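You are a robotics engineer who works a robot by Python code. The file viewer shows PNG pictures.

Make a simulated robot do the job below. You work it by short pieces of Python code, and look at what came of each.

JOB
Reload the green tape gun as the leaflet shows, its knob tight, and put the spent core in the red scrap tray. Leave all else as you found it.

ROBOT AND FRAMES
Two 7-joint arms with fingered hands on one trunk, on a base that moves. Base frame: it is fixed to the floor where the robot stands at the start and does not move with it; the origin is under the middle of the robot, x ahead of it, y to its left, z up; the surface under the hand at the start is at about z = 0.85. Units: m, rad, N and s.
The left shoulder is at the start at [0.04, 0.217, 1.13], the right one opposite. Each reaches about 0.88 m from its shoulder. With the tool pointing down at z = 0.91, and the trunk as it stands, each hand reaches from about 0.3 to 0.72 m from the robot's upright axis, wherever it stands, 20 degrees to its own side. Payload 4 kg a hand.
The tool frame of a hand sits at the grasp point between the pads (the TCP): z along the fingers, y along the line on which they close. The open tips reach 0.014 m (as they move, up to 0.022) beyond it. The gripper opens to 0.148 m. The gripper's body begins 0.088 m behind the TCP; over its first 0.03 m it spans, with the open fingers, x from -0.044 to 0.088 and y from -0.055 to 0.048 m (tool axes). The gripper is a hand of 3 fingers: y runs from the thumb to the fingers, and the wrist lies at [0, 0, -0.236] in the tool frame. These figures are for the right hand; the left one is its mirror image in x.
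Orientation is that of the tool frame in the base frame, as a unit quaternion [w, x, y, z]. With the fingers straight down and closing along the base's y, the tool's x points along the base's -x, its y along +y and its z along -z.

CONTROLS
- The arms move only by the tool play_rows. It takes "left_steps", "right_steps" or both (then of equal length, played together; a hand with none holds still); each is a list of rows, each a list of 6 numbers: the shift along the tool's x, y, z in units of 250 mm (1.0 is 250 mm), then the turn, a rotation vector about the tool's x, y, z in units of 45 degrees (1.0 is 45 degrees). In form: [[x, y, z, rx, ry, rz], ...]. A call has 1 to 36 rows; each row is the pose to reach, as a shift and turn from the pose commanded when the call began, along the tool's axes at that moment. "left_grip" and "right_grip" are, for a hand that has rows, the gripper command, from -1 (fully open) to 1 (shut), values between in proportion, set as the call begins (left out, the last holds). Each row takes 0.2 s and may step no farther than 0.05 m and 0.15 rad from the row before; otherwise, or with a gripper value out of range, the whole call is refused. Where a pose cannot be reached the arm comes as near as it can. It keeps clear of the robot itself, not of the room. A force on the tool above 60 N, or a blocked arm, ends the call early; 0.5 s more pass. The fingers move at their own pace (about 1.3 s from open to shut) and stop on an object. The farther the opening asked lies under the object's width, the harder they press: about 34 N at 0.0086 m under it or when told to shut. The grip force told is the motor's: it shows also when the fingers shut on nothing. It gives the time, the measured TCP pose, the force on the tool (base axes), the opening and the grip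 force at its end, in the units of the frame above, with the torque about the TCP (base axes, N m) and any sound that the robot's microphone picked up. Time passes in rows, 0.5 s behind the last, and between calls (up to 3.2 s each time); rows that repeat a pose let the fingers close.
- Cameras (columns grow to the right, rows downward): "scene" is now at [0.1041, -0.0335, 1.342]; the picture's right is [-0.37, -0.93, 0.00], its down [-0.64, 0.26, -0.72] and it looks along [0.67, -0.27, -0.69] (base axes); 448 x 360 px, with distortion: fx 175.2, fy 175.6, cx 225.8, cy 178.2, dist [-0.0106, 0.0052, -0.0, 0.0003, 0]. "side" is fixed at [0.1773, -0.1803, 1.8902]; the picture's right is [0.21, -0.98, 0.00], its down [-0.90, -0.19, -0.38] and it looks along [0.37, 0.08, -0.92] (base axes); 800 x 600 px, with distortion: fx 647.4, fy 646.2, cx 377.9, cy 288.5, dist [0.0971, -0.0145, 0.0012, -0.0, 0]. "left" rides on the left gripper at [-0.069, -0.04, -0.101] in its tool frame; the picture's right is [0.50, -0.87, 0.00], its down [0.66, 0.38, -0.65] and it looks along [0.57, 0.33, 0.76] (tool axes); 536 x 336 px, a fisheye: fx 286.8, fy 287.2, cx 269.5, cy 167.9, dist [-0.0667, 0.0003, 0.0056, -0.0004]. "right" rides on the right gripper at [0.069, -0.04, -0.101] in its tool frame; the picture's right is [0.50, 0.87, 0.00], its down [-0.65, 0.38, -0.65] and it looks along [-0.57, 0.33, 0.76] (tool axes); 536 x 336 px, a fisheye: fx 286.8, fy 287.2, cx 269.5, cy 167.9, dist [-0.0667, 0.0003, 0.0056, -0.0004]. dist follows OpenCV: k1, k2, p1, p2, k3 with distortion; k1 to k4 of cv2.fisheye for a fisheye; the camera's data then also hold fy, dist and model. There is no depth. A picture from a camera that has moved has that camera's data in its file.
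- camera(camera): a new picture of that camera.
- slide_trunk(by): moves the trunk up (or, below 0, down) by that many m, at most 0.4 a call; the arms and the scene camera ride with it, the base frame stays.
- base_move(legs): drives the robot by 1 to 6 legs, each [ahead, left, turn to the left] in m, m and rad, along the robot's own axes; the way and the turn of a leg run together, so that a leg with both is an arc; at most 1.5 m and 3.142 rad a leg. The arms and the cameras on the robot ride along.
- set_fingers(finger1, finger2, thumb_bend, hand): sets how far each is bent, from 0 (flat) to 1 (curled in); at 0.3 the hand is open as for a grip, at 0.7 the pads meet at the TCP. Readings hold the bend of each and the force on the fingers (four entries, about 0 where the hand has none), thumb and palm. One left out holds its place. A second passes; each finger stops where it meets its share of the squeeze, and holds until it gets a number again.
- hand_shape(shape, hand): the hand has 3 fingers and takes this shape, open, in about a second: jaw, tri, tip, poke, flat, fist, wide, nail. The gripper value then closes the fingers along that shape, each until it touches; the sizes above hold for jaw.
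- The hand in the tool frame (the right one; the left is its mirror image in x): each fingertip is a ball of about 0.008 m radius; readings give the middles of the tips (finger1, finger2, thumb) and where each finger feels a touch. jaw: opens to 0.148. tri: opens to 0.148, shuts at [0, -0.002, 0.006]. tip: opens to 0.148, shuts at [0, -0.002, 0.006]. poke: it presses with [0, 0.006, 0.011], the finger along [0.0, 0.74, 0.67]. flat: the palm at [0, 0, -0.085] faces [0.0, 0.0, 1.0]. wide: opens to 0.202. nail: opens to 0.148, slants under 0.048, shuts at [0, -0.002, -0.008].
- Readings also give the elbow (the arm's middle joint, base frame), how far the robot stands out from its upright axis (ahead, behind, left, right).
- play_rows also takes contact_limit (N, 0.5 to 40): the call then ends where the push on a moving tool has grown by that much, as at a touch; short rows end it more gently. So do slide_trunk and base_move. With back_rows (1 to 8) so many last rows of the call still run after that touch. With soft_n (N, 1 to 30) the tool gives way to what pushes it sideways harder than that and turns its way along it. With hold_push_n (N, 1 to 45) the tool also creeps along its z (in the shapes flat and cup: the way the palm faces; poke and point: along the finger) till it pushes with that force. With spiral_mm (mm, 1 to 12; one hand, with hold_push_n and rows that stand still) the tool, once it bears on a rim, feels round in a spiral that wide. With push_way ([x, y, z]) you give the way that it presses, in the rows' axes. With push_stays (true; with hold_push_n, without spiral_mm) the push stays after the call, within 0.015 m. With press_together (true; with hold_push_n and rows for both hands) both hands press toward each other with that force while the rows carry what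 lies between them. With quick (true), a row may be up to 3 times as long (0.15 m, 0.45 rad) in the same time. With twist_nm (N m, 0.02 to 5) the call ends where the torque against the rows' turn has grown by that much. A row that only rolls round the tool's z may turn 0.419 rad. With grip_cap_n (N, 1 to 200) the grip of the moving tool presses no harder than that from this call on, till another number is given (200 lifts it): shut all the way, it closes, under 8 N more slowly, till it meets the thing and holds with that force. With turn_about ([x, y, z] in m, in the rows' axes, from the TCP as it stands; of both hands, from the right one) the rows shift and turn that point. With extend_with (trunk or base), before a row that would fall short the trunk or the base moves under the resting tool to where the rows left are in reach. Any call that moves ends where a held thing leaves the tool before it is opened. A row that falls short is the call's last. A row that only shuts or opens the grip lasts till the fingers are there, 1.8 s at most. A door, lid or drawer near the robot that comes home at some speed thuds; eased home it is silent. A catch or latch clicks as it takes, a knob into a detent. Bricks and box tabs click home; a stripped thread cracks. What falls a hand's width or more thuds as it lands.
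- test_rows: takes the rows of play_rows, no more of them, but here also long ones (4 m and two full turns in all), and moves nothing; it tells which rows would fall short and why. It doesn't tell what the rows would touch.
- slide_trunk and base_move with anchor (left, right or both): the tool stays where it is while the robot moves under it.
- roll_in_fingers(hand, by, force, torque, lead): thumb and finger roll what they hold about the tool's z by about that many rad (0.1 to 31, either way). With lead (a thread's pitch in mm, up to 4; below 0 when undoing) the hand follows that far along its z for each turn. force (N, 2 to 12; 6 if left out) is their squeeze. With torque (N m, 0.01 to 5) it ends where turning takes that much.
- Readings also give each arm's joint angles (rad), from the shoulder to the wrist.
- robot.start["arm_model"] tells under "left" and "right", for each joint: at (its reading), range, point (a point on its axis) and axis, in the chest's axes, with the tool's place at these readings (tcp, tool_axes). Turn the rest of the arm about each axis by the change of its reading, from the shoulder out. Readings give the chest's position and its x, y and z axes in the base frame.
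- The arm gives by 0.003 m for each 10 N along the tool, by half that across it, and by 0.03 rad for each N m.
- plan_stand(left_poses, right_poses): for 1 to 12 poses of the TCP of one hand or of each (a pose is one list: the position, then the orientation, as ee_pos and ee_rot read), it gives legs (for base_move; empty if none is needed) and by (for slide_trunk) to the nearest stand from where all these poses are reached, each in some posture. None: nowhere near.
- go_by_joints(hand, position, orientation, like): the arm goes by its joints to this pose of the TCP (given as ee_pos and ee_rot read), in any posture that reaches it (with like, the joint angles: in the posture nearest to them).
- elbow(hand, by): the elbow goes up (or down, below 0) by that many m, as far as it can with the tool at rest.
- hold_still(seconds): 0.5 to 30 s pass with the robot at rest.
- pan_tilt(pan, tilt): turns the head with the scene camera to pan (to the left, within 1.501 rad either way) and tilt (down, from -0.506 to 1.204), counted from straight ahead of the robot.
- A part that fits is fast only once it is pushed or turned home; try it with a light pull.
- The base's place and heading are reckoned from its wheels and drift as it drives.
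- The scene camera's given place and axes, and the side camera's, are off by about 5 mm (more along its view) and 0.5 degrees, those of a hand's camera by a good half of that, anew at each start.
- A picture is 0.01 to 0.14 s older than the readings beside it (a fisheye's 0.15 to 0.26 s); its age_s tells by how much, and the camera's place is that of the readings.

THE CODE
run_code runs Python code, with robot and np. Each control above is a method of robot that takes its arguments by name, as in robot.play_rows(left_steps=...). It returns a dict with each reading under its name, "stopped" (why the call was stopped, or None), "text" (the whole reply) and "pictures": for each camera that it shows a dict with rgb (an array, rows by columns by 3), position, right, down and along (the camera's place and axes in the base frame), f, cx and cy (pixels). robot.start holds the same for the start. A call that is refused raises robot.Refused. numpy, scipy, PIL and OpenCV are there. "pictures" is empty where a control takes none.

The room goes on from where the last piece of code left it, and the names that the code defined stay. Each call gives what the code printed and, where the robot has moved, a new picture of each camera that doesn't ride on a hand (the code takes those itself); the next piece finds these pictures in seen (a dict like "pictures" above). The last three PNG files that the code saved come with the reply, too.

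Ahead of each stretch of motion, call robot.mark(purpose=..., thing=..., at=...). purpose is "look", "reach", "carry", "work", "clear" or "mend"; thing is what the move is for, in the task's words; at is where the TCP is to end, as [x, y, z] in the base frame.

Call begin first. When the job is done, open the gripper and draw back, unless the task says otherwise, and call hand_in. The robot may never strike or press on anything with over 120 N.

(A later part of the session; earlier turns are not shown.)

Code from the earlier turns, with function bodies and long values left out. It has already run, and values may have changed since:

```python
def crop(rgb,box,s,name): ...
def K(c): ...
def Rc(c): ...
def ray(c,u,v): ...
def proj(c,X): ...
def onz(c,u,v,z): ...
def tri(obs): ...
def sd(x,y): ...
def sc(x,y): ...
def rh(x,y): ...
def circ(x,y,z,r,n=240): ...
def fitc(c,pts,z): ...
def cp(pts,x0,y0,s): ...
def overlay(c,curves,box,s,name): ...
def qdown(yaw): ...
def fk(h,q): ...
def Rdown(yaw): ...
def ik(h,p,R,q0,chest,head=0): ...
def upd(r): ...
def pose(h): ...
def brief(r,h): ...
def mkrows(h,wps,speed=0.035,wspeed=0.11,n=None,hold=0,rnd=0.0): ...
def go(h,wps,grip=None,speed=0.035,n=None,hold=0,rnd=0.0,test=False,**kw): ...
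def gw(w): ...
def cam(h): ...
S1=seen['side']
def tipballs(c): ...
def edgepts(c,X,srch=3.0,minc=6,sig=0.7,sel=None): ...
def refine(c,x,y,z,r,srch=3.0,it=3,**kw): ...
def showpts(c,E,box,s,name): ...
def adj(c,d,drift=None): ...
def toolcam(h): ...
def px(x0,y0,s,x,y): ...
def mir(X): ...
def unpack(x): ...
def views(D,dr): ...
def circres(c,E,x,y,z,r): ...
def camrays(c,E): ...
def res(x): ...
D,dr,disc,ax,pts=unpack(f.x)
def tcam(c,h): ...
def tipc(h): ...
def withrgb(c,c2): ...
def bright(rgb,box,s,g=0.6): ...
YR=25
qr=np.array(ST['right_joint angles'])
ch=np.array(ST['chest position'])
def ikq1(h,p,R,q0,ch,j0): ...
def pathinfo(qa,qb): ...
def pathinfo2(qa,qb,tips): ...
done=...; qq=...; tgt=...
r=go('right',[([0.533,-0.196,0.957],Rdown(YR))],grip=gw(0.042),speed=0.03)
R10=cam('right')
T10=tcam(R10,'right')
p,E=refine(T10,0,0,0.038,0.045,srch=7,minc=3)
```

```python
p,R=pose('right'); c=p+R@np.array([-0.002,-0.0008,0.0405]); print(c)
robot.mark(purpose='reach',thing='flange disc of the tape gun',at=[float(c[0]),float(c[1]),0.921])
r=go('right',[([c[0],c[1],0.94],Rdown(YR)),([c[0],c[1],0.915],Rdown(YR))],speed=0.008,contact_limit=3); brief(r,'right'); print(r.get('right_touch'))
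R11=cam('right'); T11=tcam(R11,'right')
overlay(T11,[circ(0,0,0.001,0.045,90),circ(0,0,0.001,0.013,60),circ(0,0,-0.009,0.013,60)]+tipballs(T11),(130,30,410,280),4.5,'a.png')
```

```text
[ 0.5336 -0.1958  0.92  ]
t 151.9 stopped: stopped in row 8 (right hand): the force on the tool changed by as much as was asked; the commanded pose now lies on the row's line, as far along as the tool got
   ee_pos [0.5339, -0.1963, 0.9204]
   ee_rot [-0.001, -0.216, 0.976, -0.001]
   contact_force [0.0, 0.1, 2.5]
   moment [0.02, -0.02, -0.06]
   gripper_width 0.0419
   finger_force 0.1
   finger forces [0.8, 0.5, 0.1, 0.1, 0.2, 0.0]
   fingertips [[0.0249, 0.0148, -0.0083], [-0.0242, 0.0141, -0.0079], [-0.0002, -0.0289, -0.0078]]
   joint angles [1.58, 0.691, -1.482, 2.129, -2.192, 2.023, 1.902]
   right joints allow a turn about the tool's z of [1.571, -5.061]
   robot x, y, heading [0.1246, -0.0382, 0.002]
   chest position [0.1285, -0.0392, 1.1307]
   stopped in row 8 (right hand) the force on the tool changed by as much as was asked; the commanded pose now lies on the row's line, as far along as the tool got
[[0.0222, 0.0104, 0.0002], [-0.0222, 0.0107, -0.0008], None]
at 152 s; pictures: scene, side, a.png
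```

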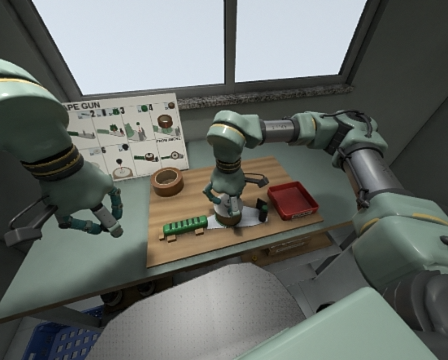

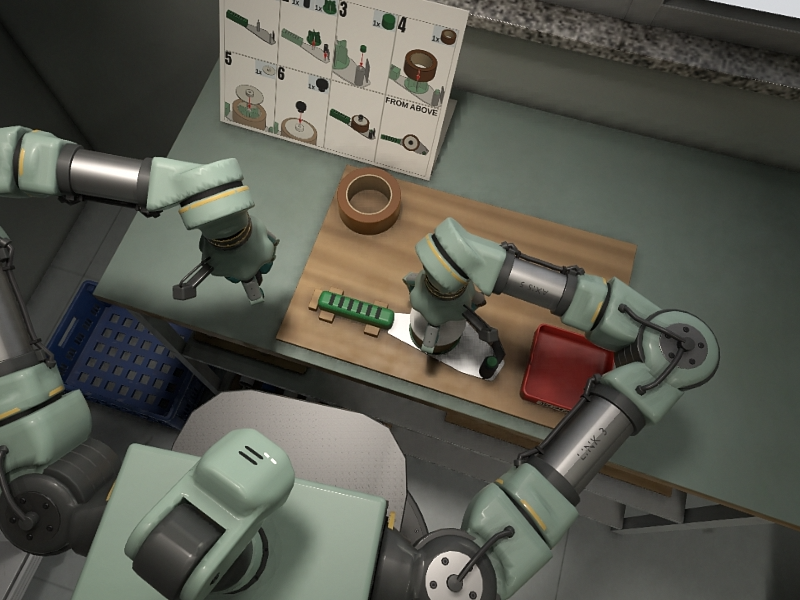

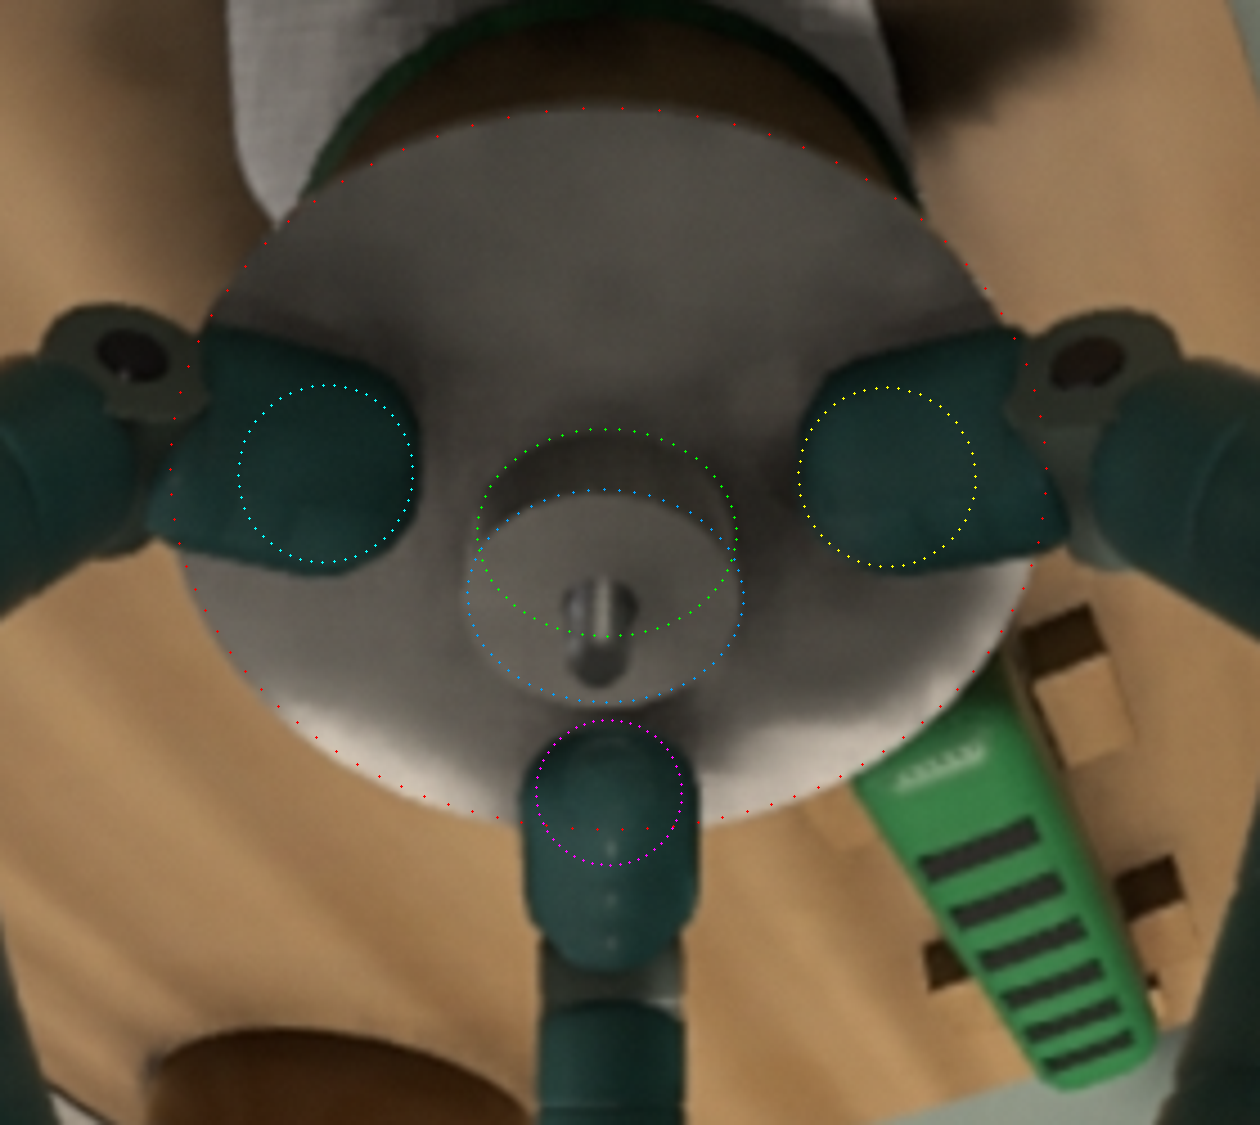

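```python
DISC0=pose('right')
r=upd(robot.play_rows(right_steps=[[0,0,0,0,0,0]]*4,right_grip=1,grip_cap_n=8,hold_push_n=2)); brief(r,'right'); print(r.get('right_touch'),tipc('right'))
R12=cam('right'); T12=tcam(R12,'right')
overlay(T12,[circ(0,0,0.001,0.045,90),circ(0,0,0.001,0.013,60),circ(0,0,-0.009,0.013,60)]+tipballs(T12),(130,30,410,280),4.5,'a.png')
```

```text
t 154.4 stopped: None
   ee_pos [0.5326, -0.1965, 0.9194]
   ee_rot [-0.001, -0.216, 0.976, -0.001]
   contact_force [0.3, -0.4, 1.7]
   moment [0.02, -0.02, 0.02]
   gripper_width 0.0222
   finger_force 7.9
   finger forces [7.0, 5.0, 0.0, 0.0, 6.9, 0.1]
   fingertips [[0.0151, 0.0088, -0.0087], [-0.0149, 0.008, -0.0091], [-0.0002, -0.0209, -0.0088]]
   joint angles [1.578, 0.693, -1.484, 2.131, -2.194, 2.023, 1.904]
   right joints allow a turn about the tool's z of [1.571, -5.061]
   robot x, y, heading [0.1246, -0.0382, 0.002]
   chest position [0.1281, -0.0392, 1.1308]
[[0.0119, 0.0049, -0.007], [-0.0109, 0.0047, -0.0069], [-0.0002, -0.0149, -0.0075]] (array([ 0.0004, -0.0024, -0.0089]), np.float64(0.010497191390876421), array([ 0.5333, -0.1988,  0.9283]))
at 154 s; pictures: scene, side, a.png
```

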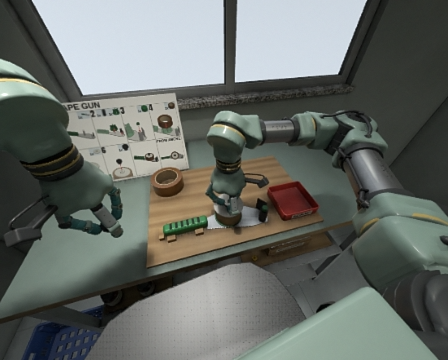

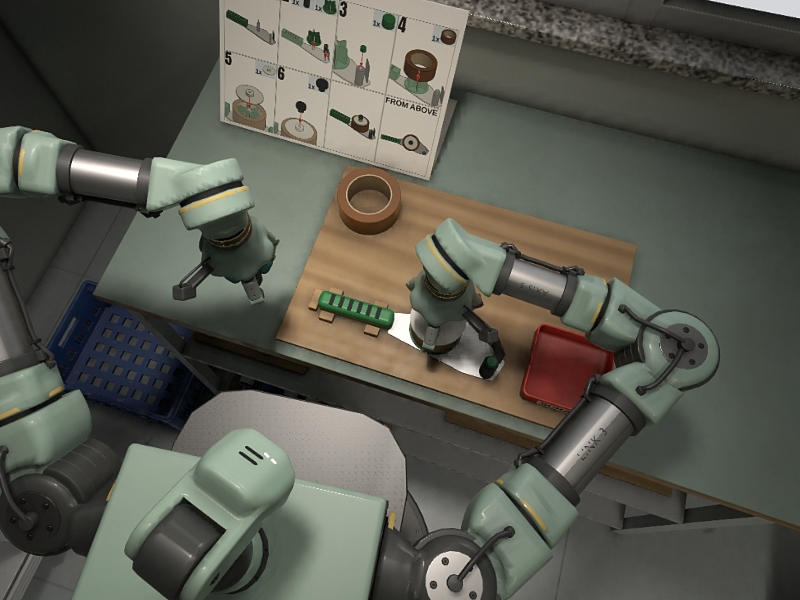

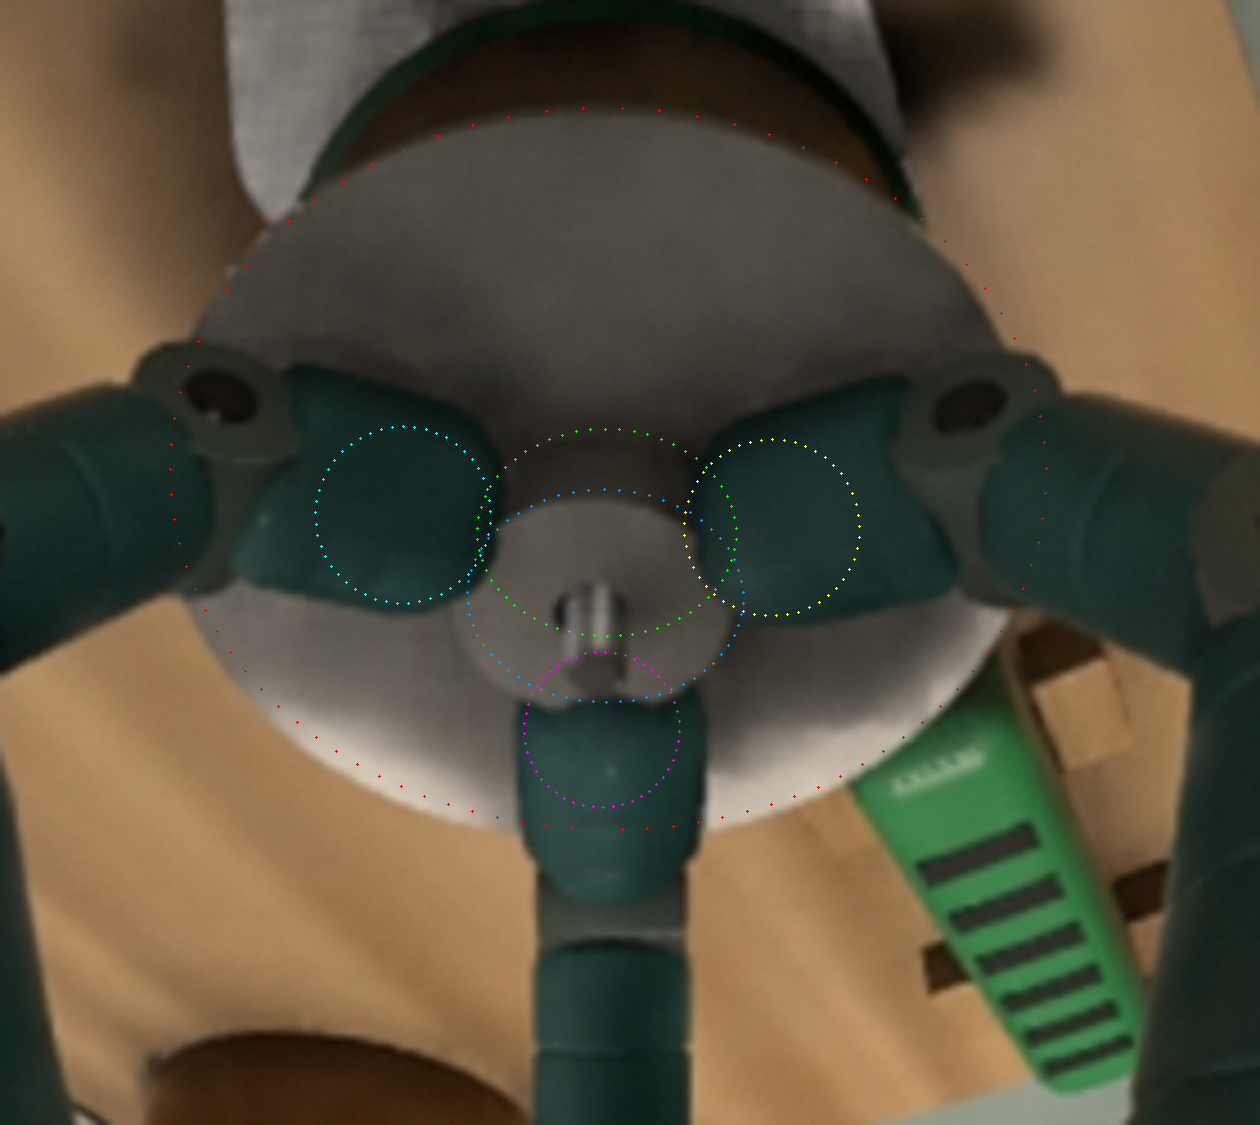

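```python
DISC1=pose('right'); p,R=DISC1
DP=np.array([0.655,-0.285])
robot.mark(purpose='carry',thing='flange disc (to the board)',at=[0.655,-0.285,0.866])
r=go('right',[(p+[0,0,0.04],Rdown(YR))],speed=0.009); brief(r,'right')
R13=cam('right'); T13=tcam(R13,'right')
overlay(T13,[circ(0,0,0.001,0.045,90),circ(0,0,0.001,0.013,60),circ(0,0,-0.009,0.013,60)],(130,0,410,280),4,'a.png')
L13=cam('left'); crop(L13['rgb'],(0,130,140,260),7,'b.png')
```

```text
t 156.1 stopped: None
   ee_pos [0.5323, -0.1957, 0.9577]
   ee_rot [-0.001, -0.216, 0.976, -0.001]
   contact_force [0.0, 0.8, -0.7]
   moment [-0.02, 0.0, 0.01]
   gripper_width 0.0223
   finger_force 5.0
   finger forces [4.3, 3.4, 0.0, 0.1, 4.3, 0.0]
   fingertips [[0.0151, 0.0088, -0.0087], [-0.0152, 0.0089, -0.0084], [-0.0002, -0.0209, -0.0088]]
   joint angles [1.655, 0.688, -1.449, 2.121, -2.133, 2.08, 1.874]
   right joints allow a turn about the tool's z of [1.571, -5.061]
   robot x, y, heading [0.1246, -0.0382, 0.002]
   chest position [0.1285, -0.0392, 1.1308]
at 156 s; pictures: scene, side, a.png, b.png
```

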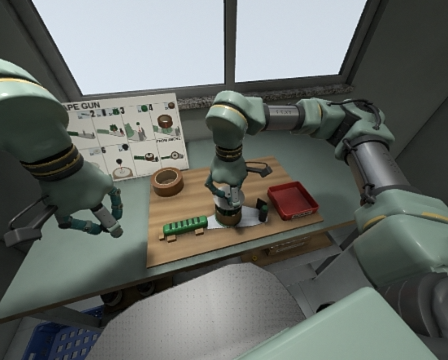

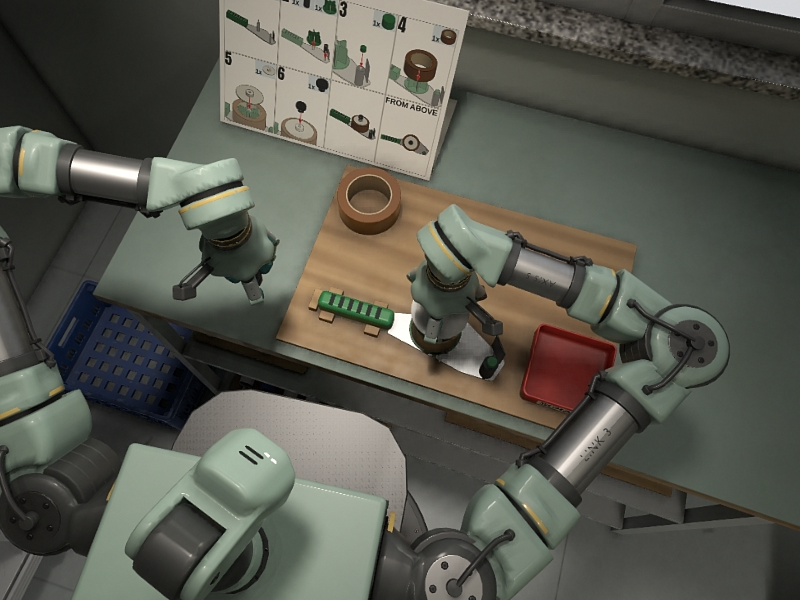

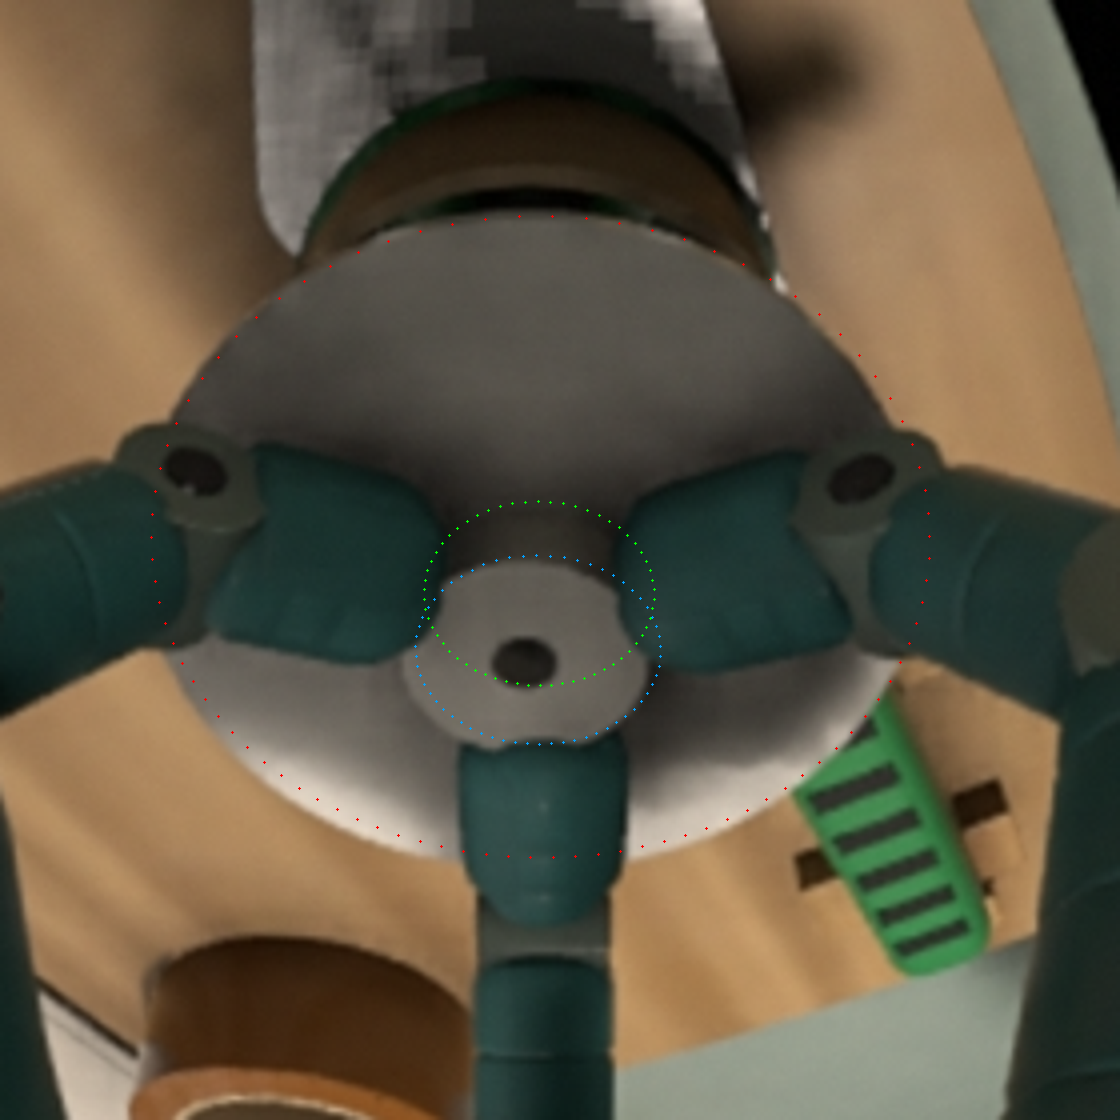

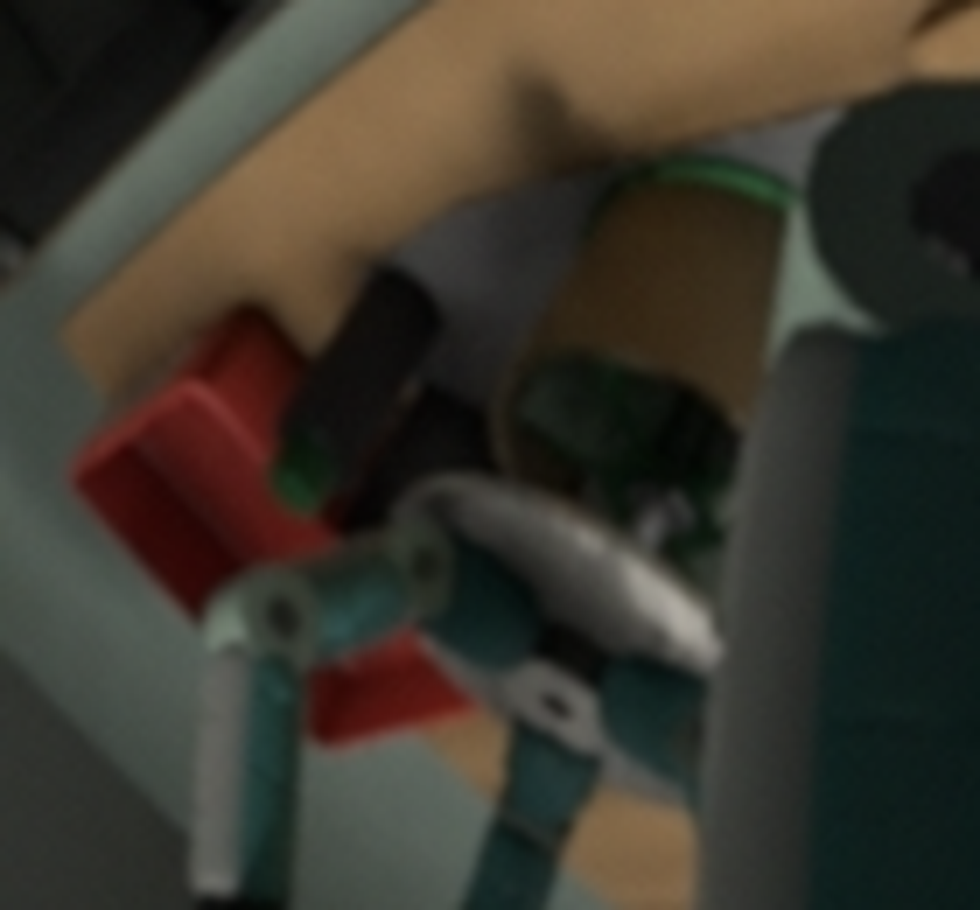

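```python
r=go('right',[([DP[0],DP[1],0.96],Rdown(YR)),([DP[0],DP[1],0.882],Rdown(YR))],speed=0.025,rnd=1.5); print(r['stopped'],r['right_ee_pos'],r['right_finger_force'])
r=go('right',[([DP[0],DP[1],0.856],Rdown(YR))],speed=0.004,contact_limit=2.5); brief(r,'right')
R14=cam('right'); T14=tcam(R14,'right')
overlay(T14,[circ(0,0,0.001,0.045,90),circ(0,0,0.001,0.013,60),circ(0,0,-0.009,0.013,60)],(130,0,410,280),4,'a.png')
```

```text
None [0.656, -0.2852, 0.8833] 5.6
t 161.3 stopped: stopped in row 8 (right hand): the force on the tool changed by as much as was asked; the commanded pose now lies on the row's line, as far along as the tool got
   ee_pos [0.6568, -0.2863, 0.8628]
   ee_rot [0.003, -0.22, 0.976, 0.001]
   contact_force [0.3, 1.1, 0.0]
   moment [0.0, 0.02, -0.01]
   gripper_width 0.0216
   finger_force 7.0
   finger forces [4.5, 3.7, 0.0, 0.0, 5.9, 0.0]
   fingertips [[0.0157, 0.0086, -0.0094], [-0.0152, 0.0085, -0.0082], [-0.0002, -0.0209, -0.0088]]
   joint angles [1.52, 0.744, -1.58, 1.63, -2.199, 1.843, 1.435]
   right joints allow a turn about the tool's z of [1.92, -4.538]
   robot x, y, heading [0.1246, -0.0382, 0.002]
   chest position [0.1287, -0.0396, 1.1308]
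   stopped in row 8 (right hand) the force on the tool changed by as much as was asked; the commanded pose now lies on the row's line, as far along as the tool got
at 161 s; pictures: scene, side, a.png
```

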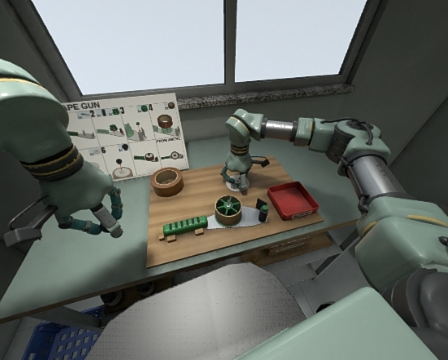

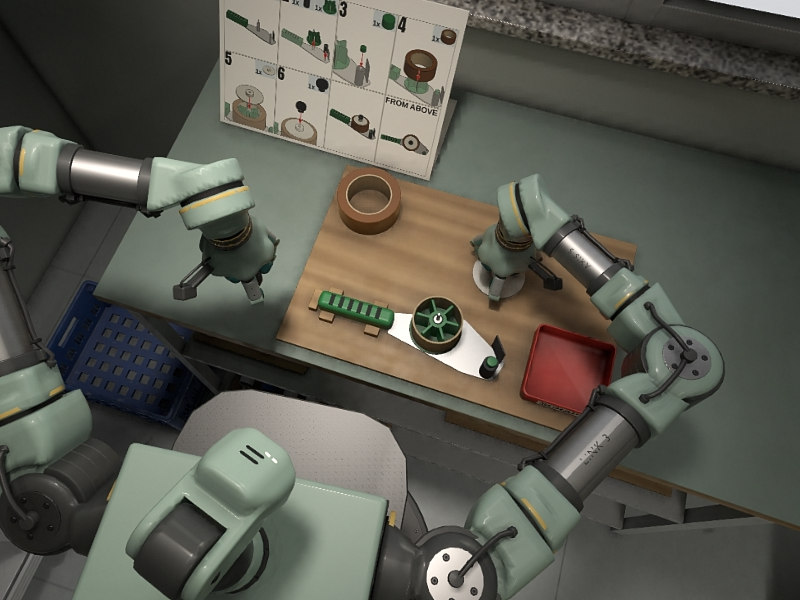

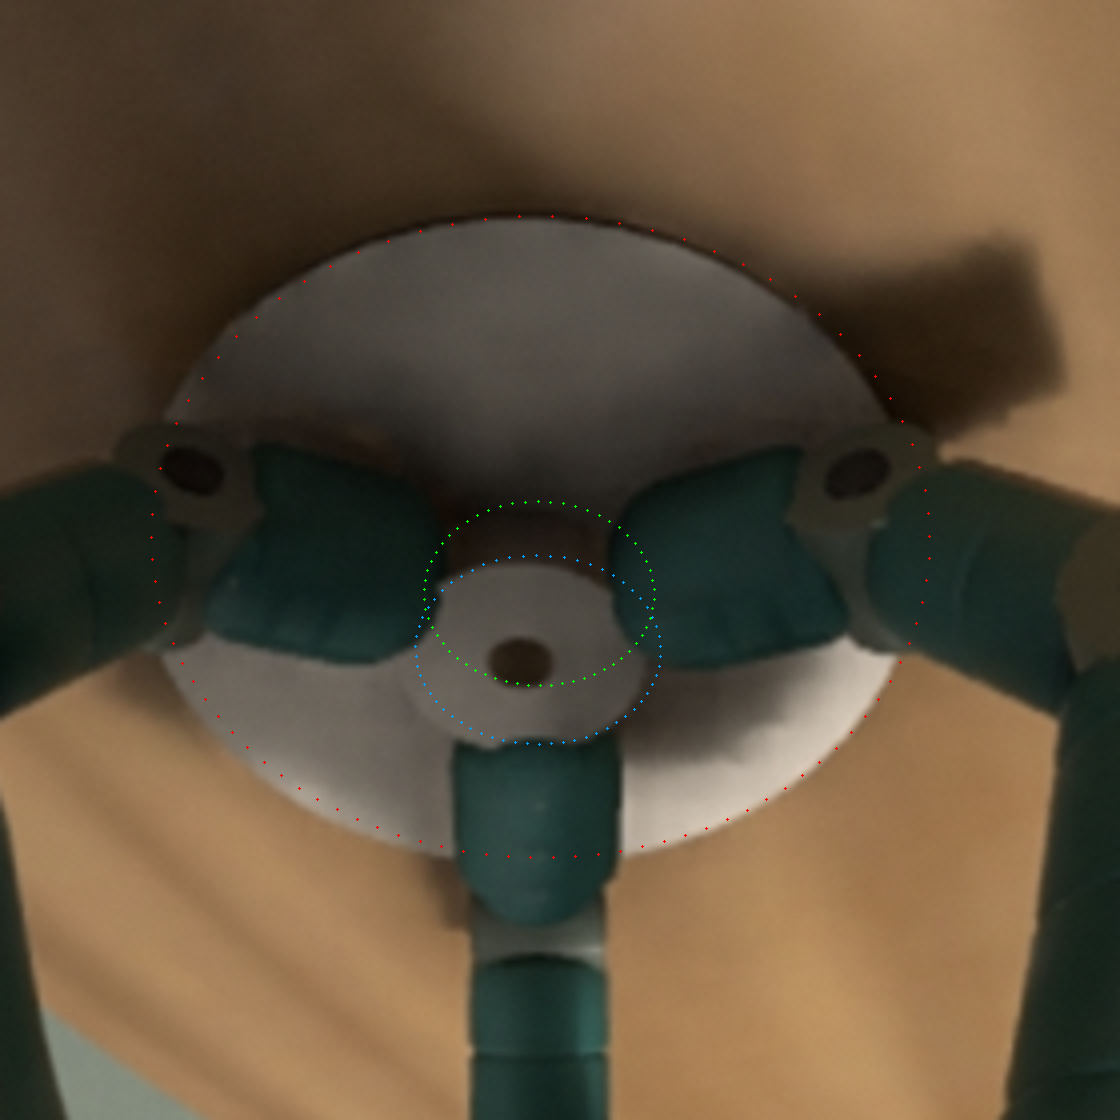

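```python
DISC2=pose('right'); p,R=DISC2
robot.mark(purpose='clear',thing='flange disc',at=[float(p[0]),float(p[1]),0.90])
rows=[[0,0,0,0,0,0]]*2+[[0,0,-z/0.25,0,0,0] for z in (0.004,0.016,0.036)]
r=upd(robot.play_rows(right_steps=rows,right_grip=gw(0.040))); print(r['stopped'],r['right_ee_pos'],r['right_gripper_width'])
gx,gy=0.533,-0.1965
robot.mark(purpose='reach',thing='spent core',at=[gx,gy,0.905])
r=go('right',[([p[0]-0.01,p[1]+0.007,0.965],Rdown(YR)),([gx,gy,0.965],Rdown(YR))],grip=gw(0.104),speed=0.025,rnd=1.5); brief(r,'right')
robot.hold_still
R15=cam('right'); T15=tcam(R15,'right')
p,R=pose('right')
overlay(T15,[circ(0,0,p[2]-0.916,0.0415,90),circ(0,0,p[2]-0.916,0.038,90),circ(0,0,p[2]-0.938,0.003,20)]+tipballs(T15),(90,0,450,260),3.6,'a.png')
crop(r['pictures']['side']['rgb'] if 'side' in r['pictures'] else cam('side')['rgb'],(390,230,560,400),6,'b.png')
```

```text
None [0.6578, -0.2833, 0.9006] 0.0395
t 166.8 stopped: None
   ee_pos [0.5328, -0.1969, 0.966]
   ee_rot [0.001, -0.216, 0.976, -0.003]
   contact_force [0.4, -0.4, -0.4]
   moment [0.0, -0.01, -0.01]
   gripper_width 0.1016
   finger_force 0.0
   finger forces [0.0, 0.1, 0.0, 0.1, 0.0, 0.1]
   fingertips [[0.0519, 0.03, 0.0061], [-0.0521, 0.0307, 0.0059], [-0.0003, -0.0602, 0.0056]]
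   joint angles [1.674, 0.689, -1.445, 2.117, -2.124, 2.096, 1.864]
   right joints allow a turn about the tool's z of [1.571, -4.887]
   robot x, y, heading [0.1246, -0.0382, 0.002]
   chest position [0.1285, -0.0392, 1.1308]
at 167 s; pictures: scene, side, a.png, b.png
```

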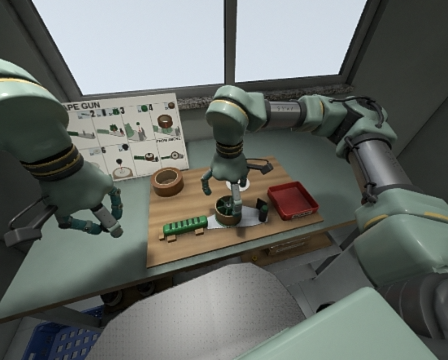

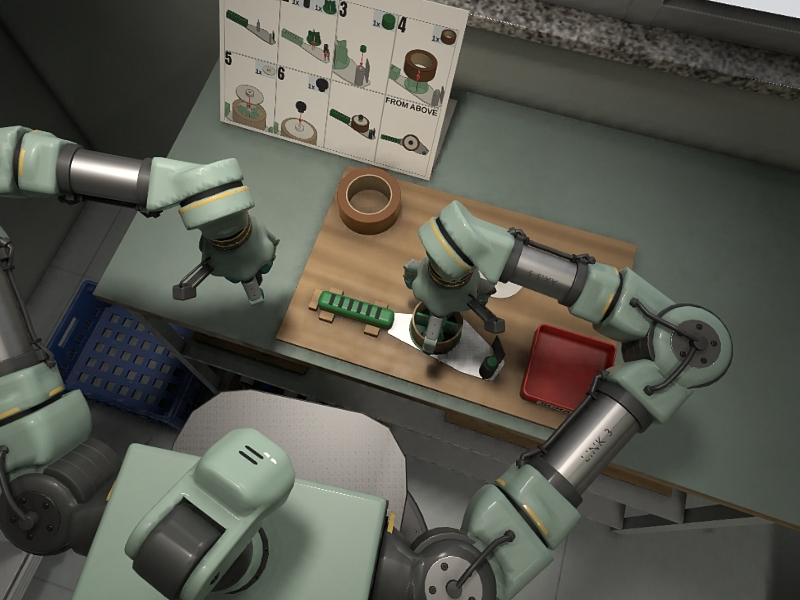

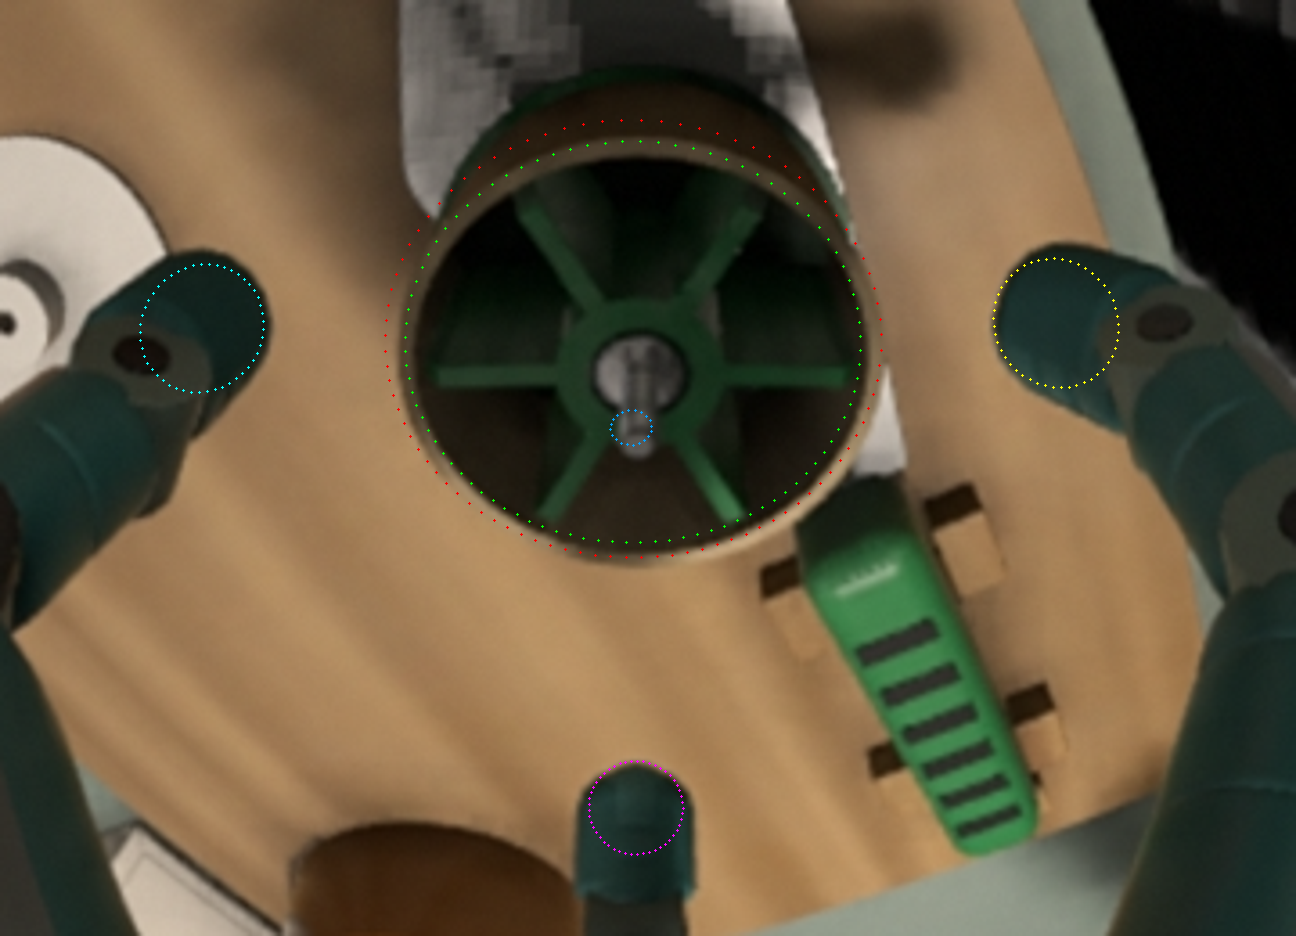

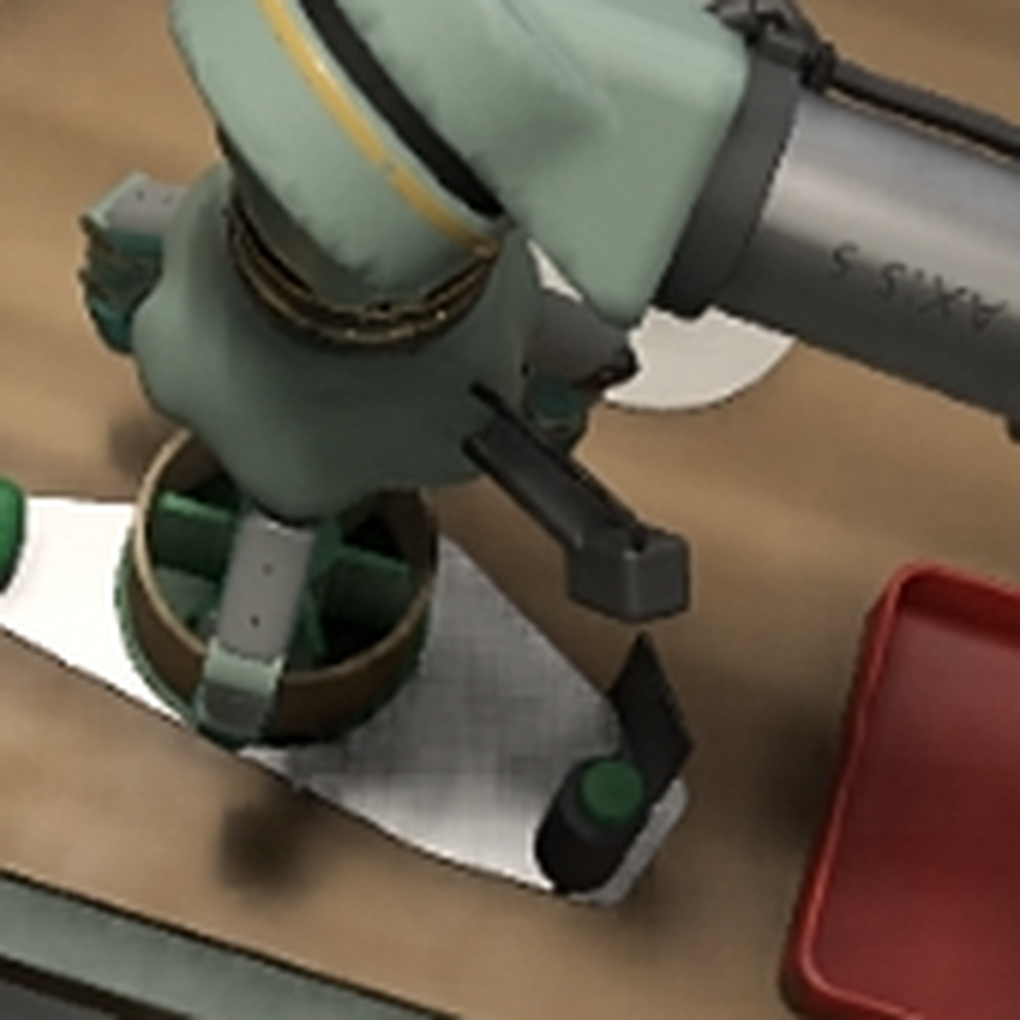

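```python
R15=cam('right'); T15=tcam(R15,'right'); p,R=pose('right')
zc=p[2]-0.917
inner=cp([(414,350),(640,158),(866,350),(640,553),(480,212),(800,212),(485,497),(795,500)],90,0,3.6)
pi_,_=fitc(T15,inner,zc); print('inner',pi_)
pi2,E=refine(T15,pi_[0],pi_[1],zc,pi_[2],srch=2,minc=3); print(pi2,len(E))
sh=onz(T15,*px(90,0,3.6,638,372),zc); print('shaft',sh,'stud',onz(T15,*px(90,0,3.6,636,440),zc-0.021))
overlay(T15,[circ(*pi2[:2],zc,pi2[2],90),circ(*pi2[:2],zc,0.04,90),circ(*pi2[:2],zc+0.049,0.04,90),circ(*pi2[:2],zc-0.021,0.003,20)],(180,0,360,180),6,'a.png')
print(p+R@np.r_[pi2[:2],zc])
```

```text
inner [-0.0009  0.002   0.0377]
[-0.0011  0.0022  0.0379] 88
shaft [-0.0011  0.0016  0.049 ] stud [-0.0014  0.0016  0.028 ]
[ 0.533  -0.1947  0.917 ]
at 167 s; pictures: a.png
```

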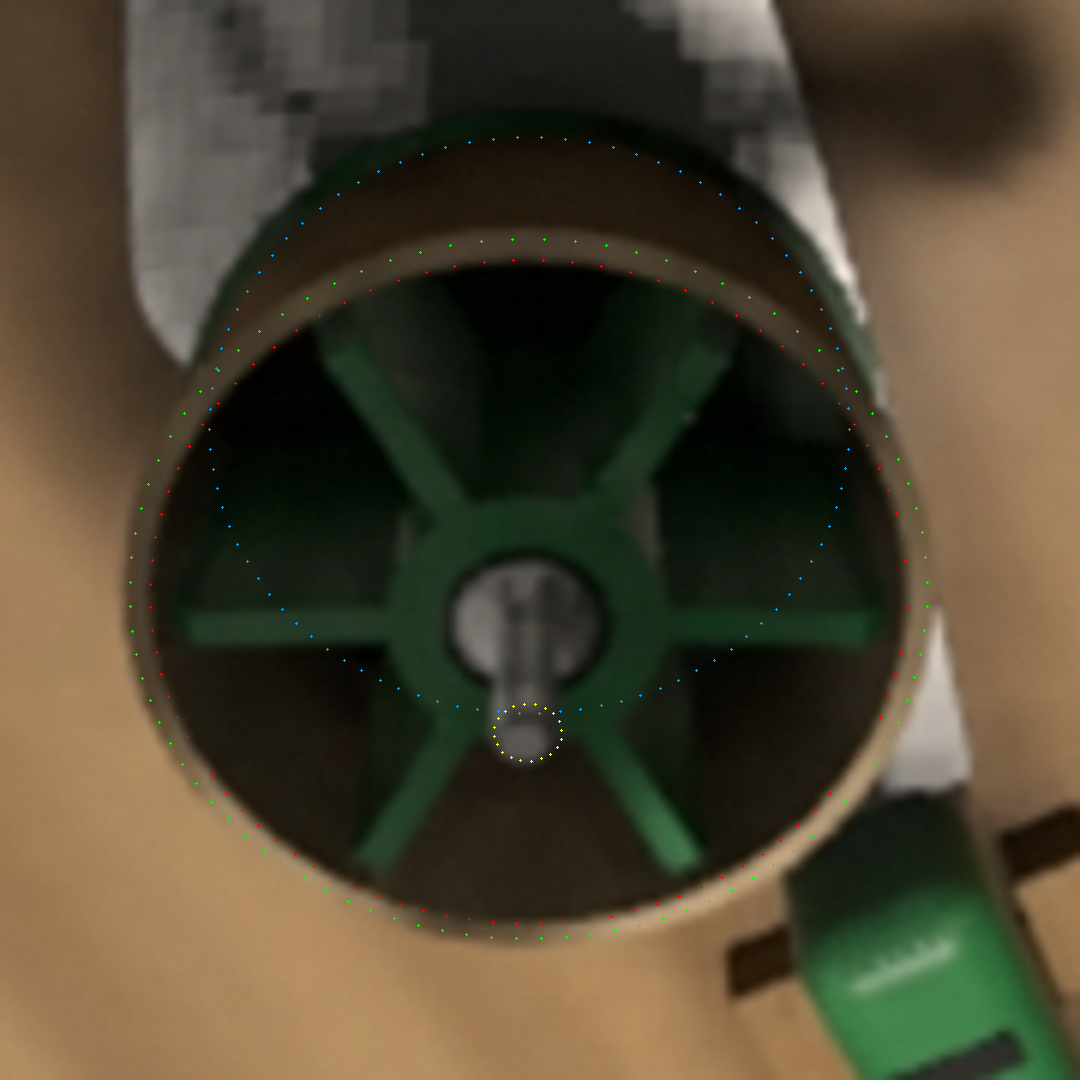

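```python
c=p+R@np.r_[-0.0011,0.002,zc]; GUN_R=c.copy()
robot.mark(purpose='reach',thing='spent core',at=[float(c[0]),float(c[1]),0.912])
r=go('right',[([c[0],c[1],0.912],Rdown(YR))],grip=gw(0.096),speed=0.016); print(r['stopped'],r['right_ee_pos'],r['right_contact_force'])
r=upd(robot.play_rows(right_steps=[[0,0,0,0,0,0]]*3,right_grip=1,grip_cap_n=10)); brief(r,'right'); print(r.get('right_touch'),tipc('right'))
R16=cam('right'); T16=tcam(R16,'right')
overlay(T16,[circ(0,0,-0.005,0.038,90)]+tipballs(T16),(90,0,450,290),3.6,'a.png')
Sa=adj(S1,D['side'],dr); 
crop(S1['rgb'],(505,310,635,435),8,'b.png')
```

```text
None [0.5317, -0.1958, 0.9099] [0.7, -0.6, 0.2]
t 169.8 stopped: None
   ee_pos [0.532, -0.1959, 0.9098]
   ee_rot [0.001, -0.216, 0.976, -0.003]
   contact_force [-0.6, -1.1, 0.2]
   moment [-0.03, -0.02, -0.02]
   gripper_width 0.0755
   finger_force 10.1
   finger forces [7.3, 8.7, 0.0, 0.0, 8.6, 0.0]
   fingertips [[0.0391, 0.0219, 0.0053], [-0.0405, 0.0229, 0.0061], [0.0001, -0.0457, 0.0059]]
   joint angles [1.555, 0.695, -1.487, 2.147, -2.218, 2.014, 1.92]
   right joints allow a turn about the tool's z of [1.571, -5.061]
   robot x, y, heading [0.1246, -0.0382, 0.002]
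   chest position [0.1286, -0.0393, 1.1308]
[[0.0344, 0.0189, 0.0063], [-0.035, 0.0217, 0.0058], [0.0002, -0.0404, 0.0056]] (array([-0.001 , -0.    ,  0.0058]), np.float64(0.03768688449788185), array([ 0.5329, -0.1955,  0.904 ]))
at 170 s; pictures: scene, side, a.png, b.png
```

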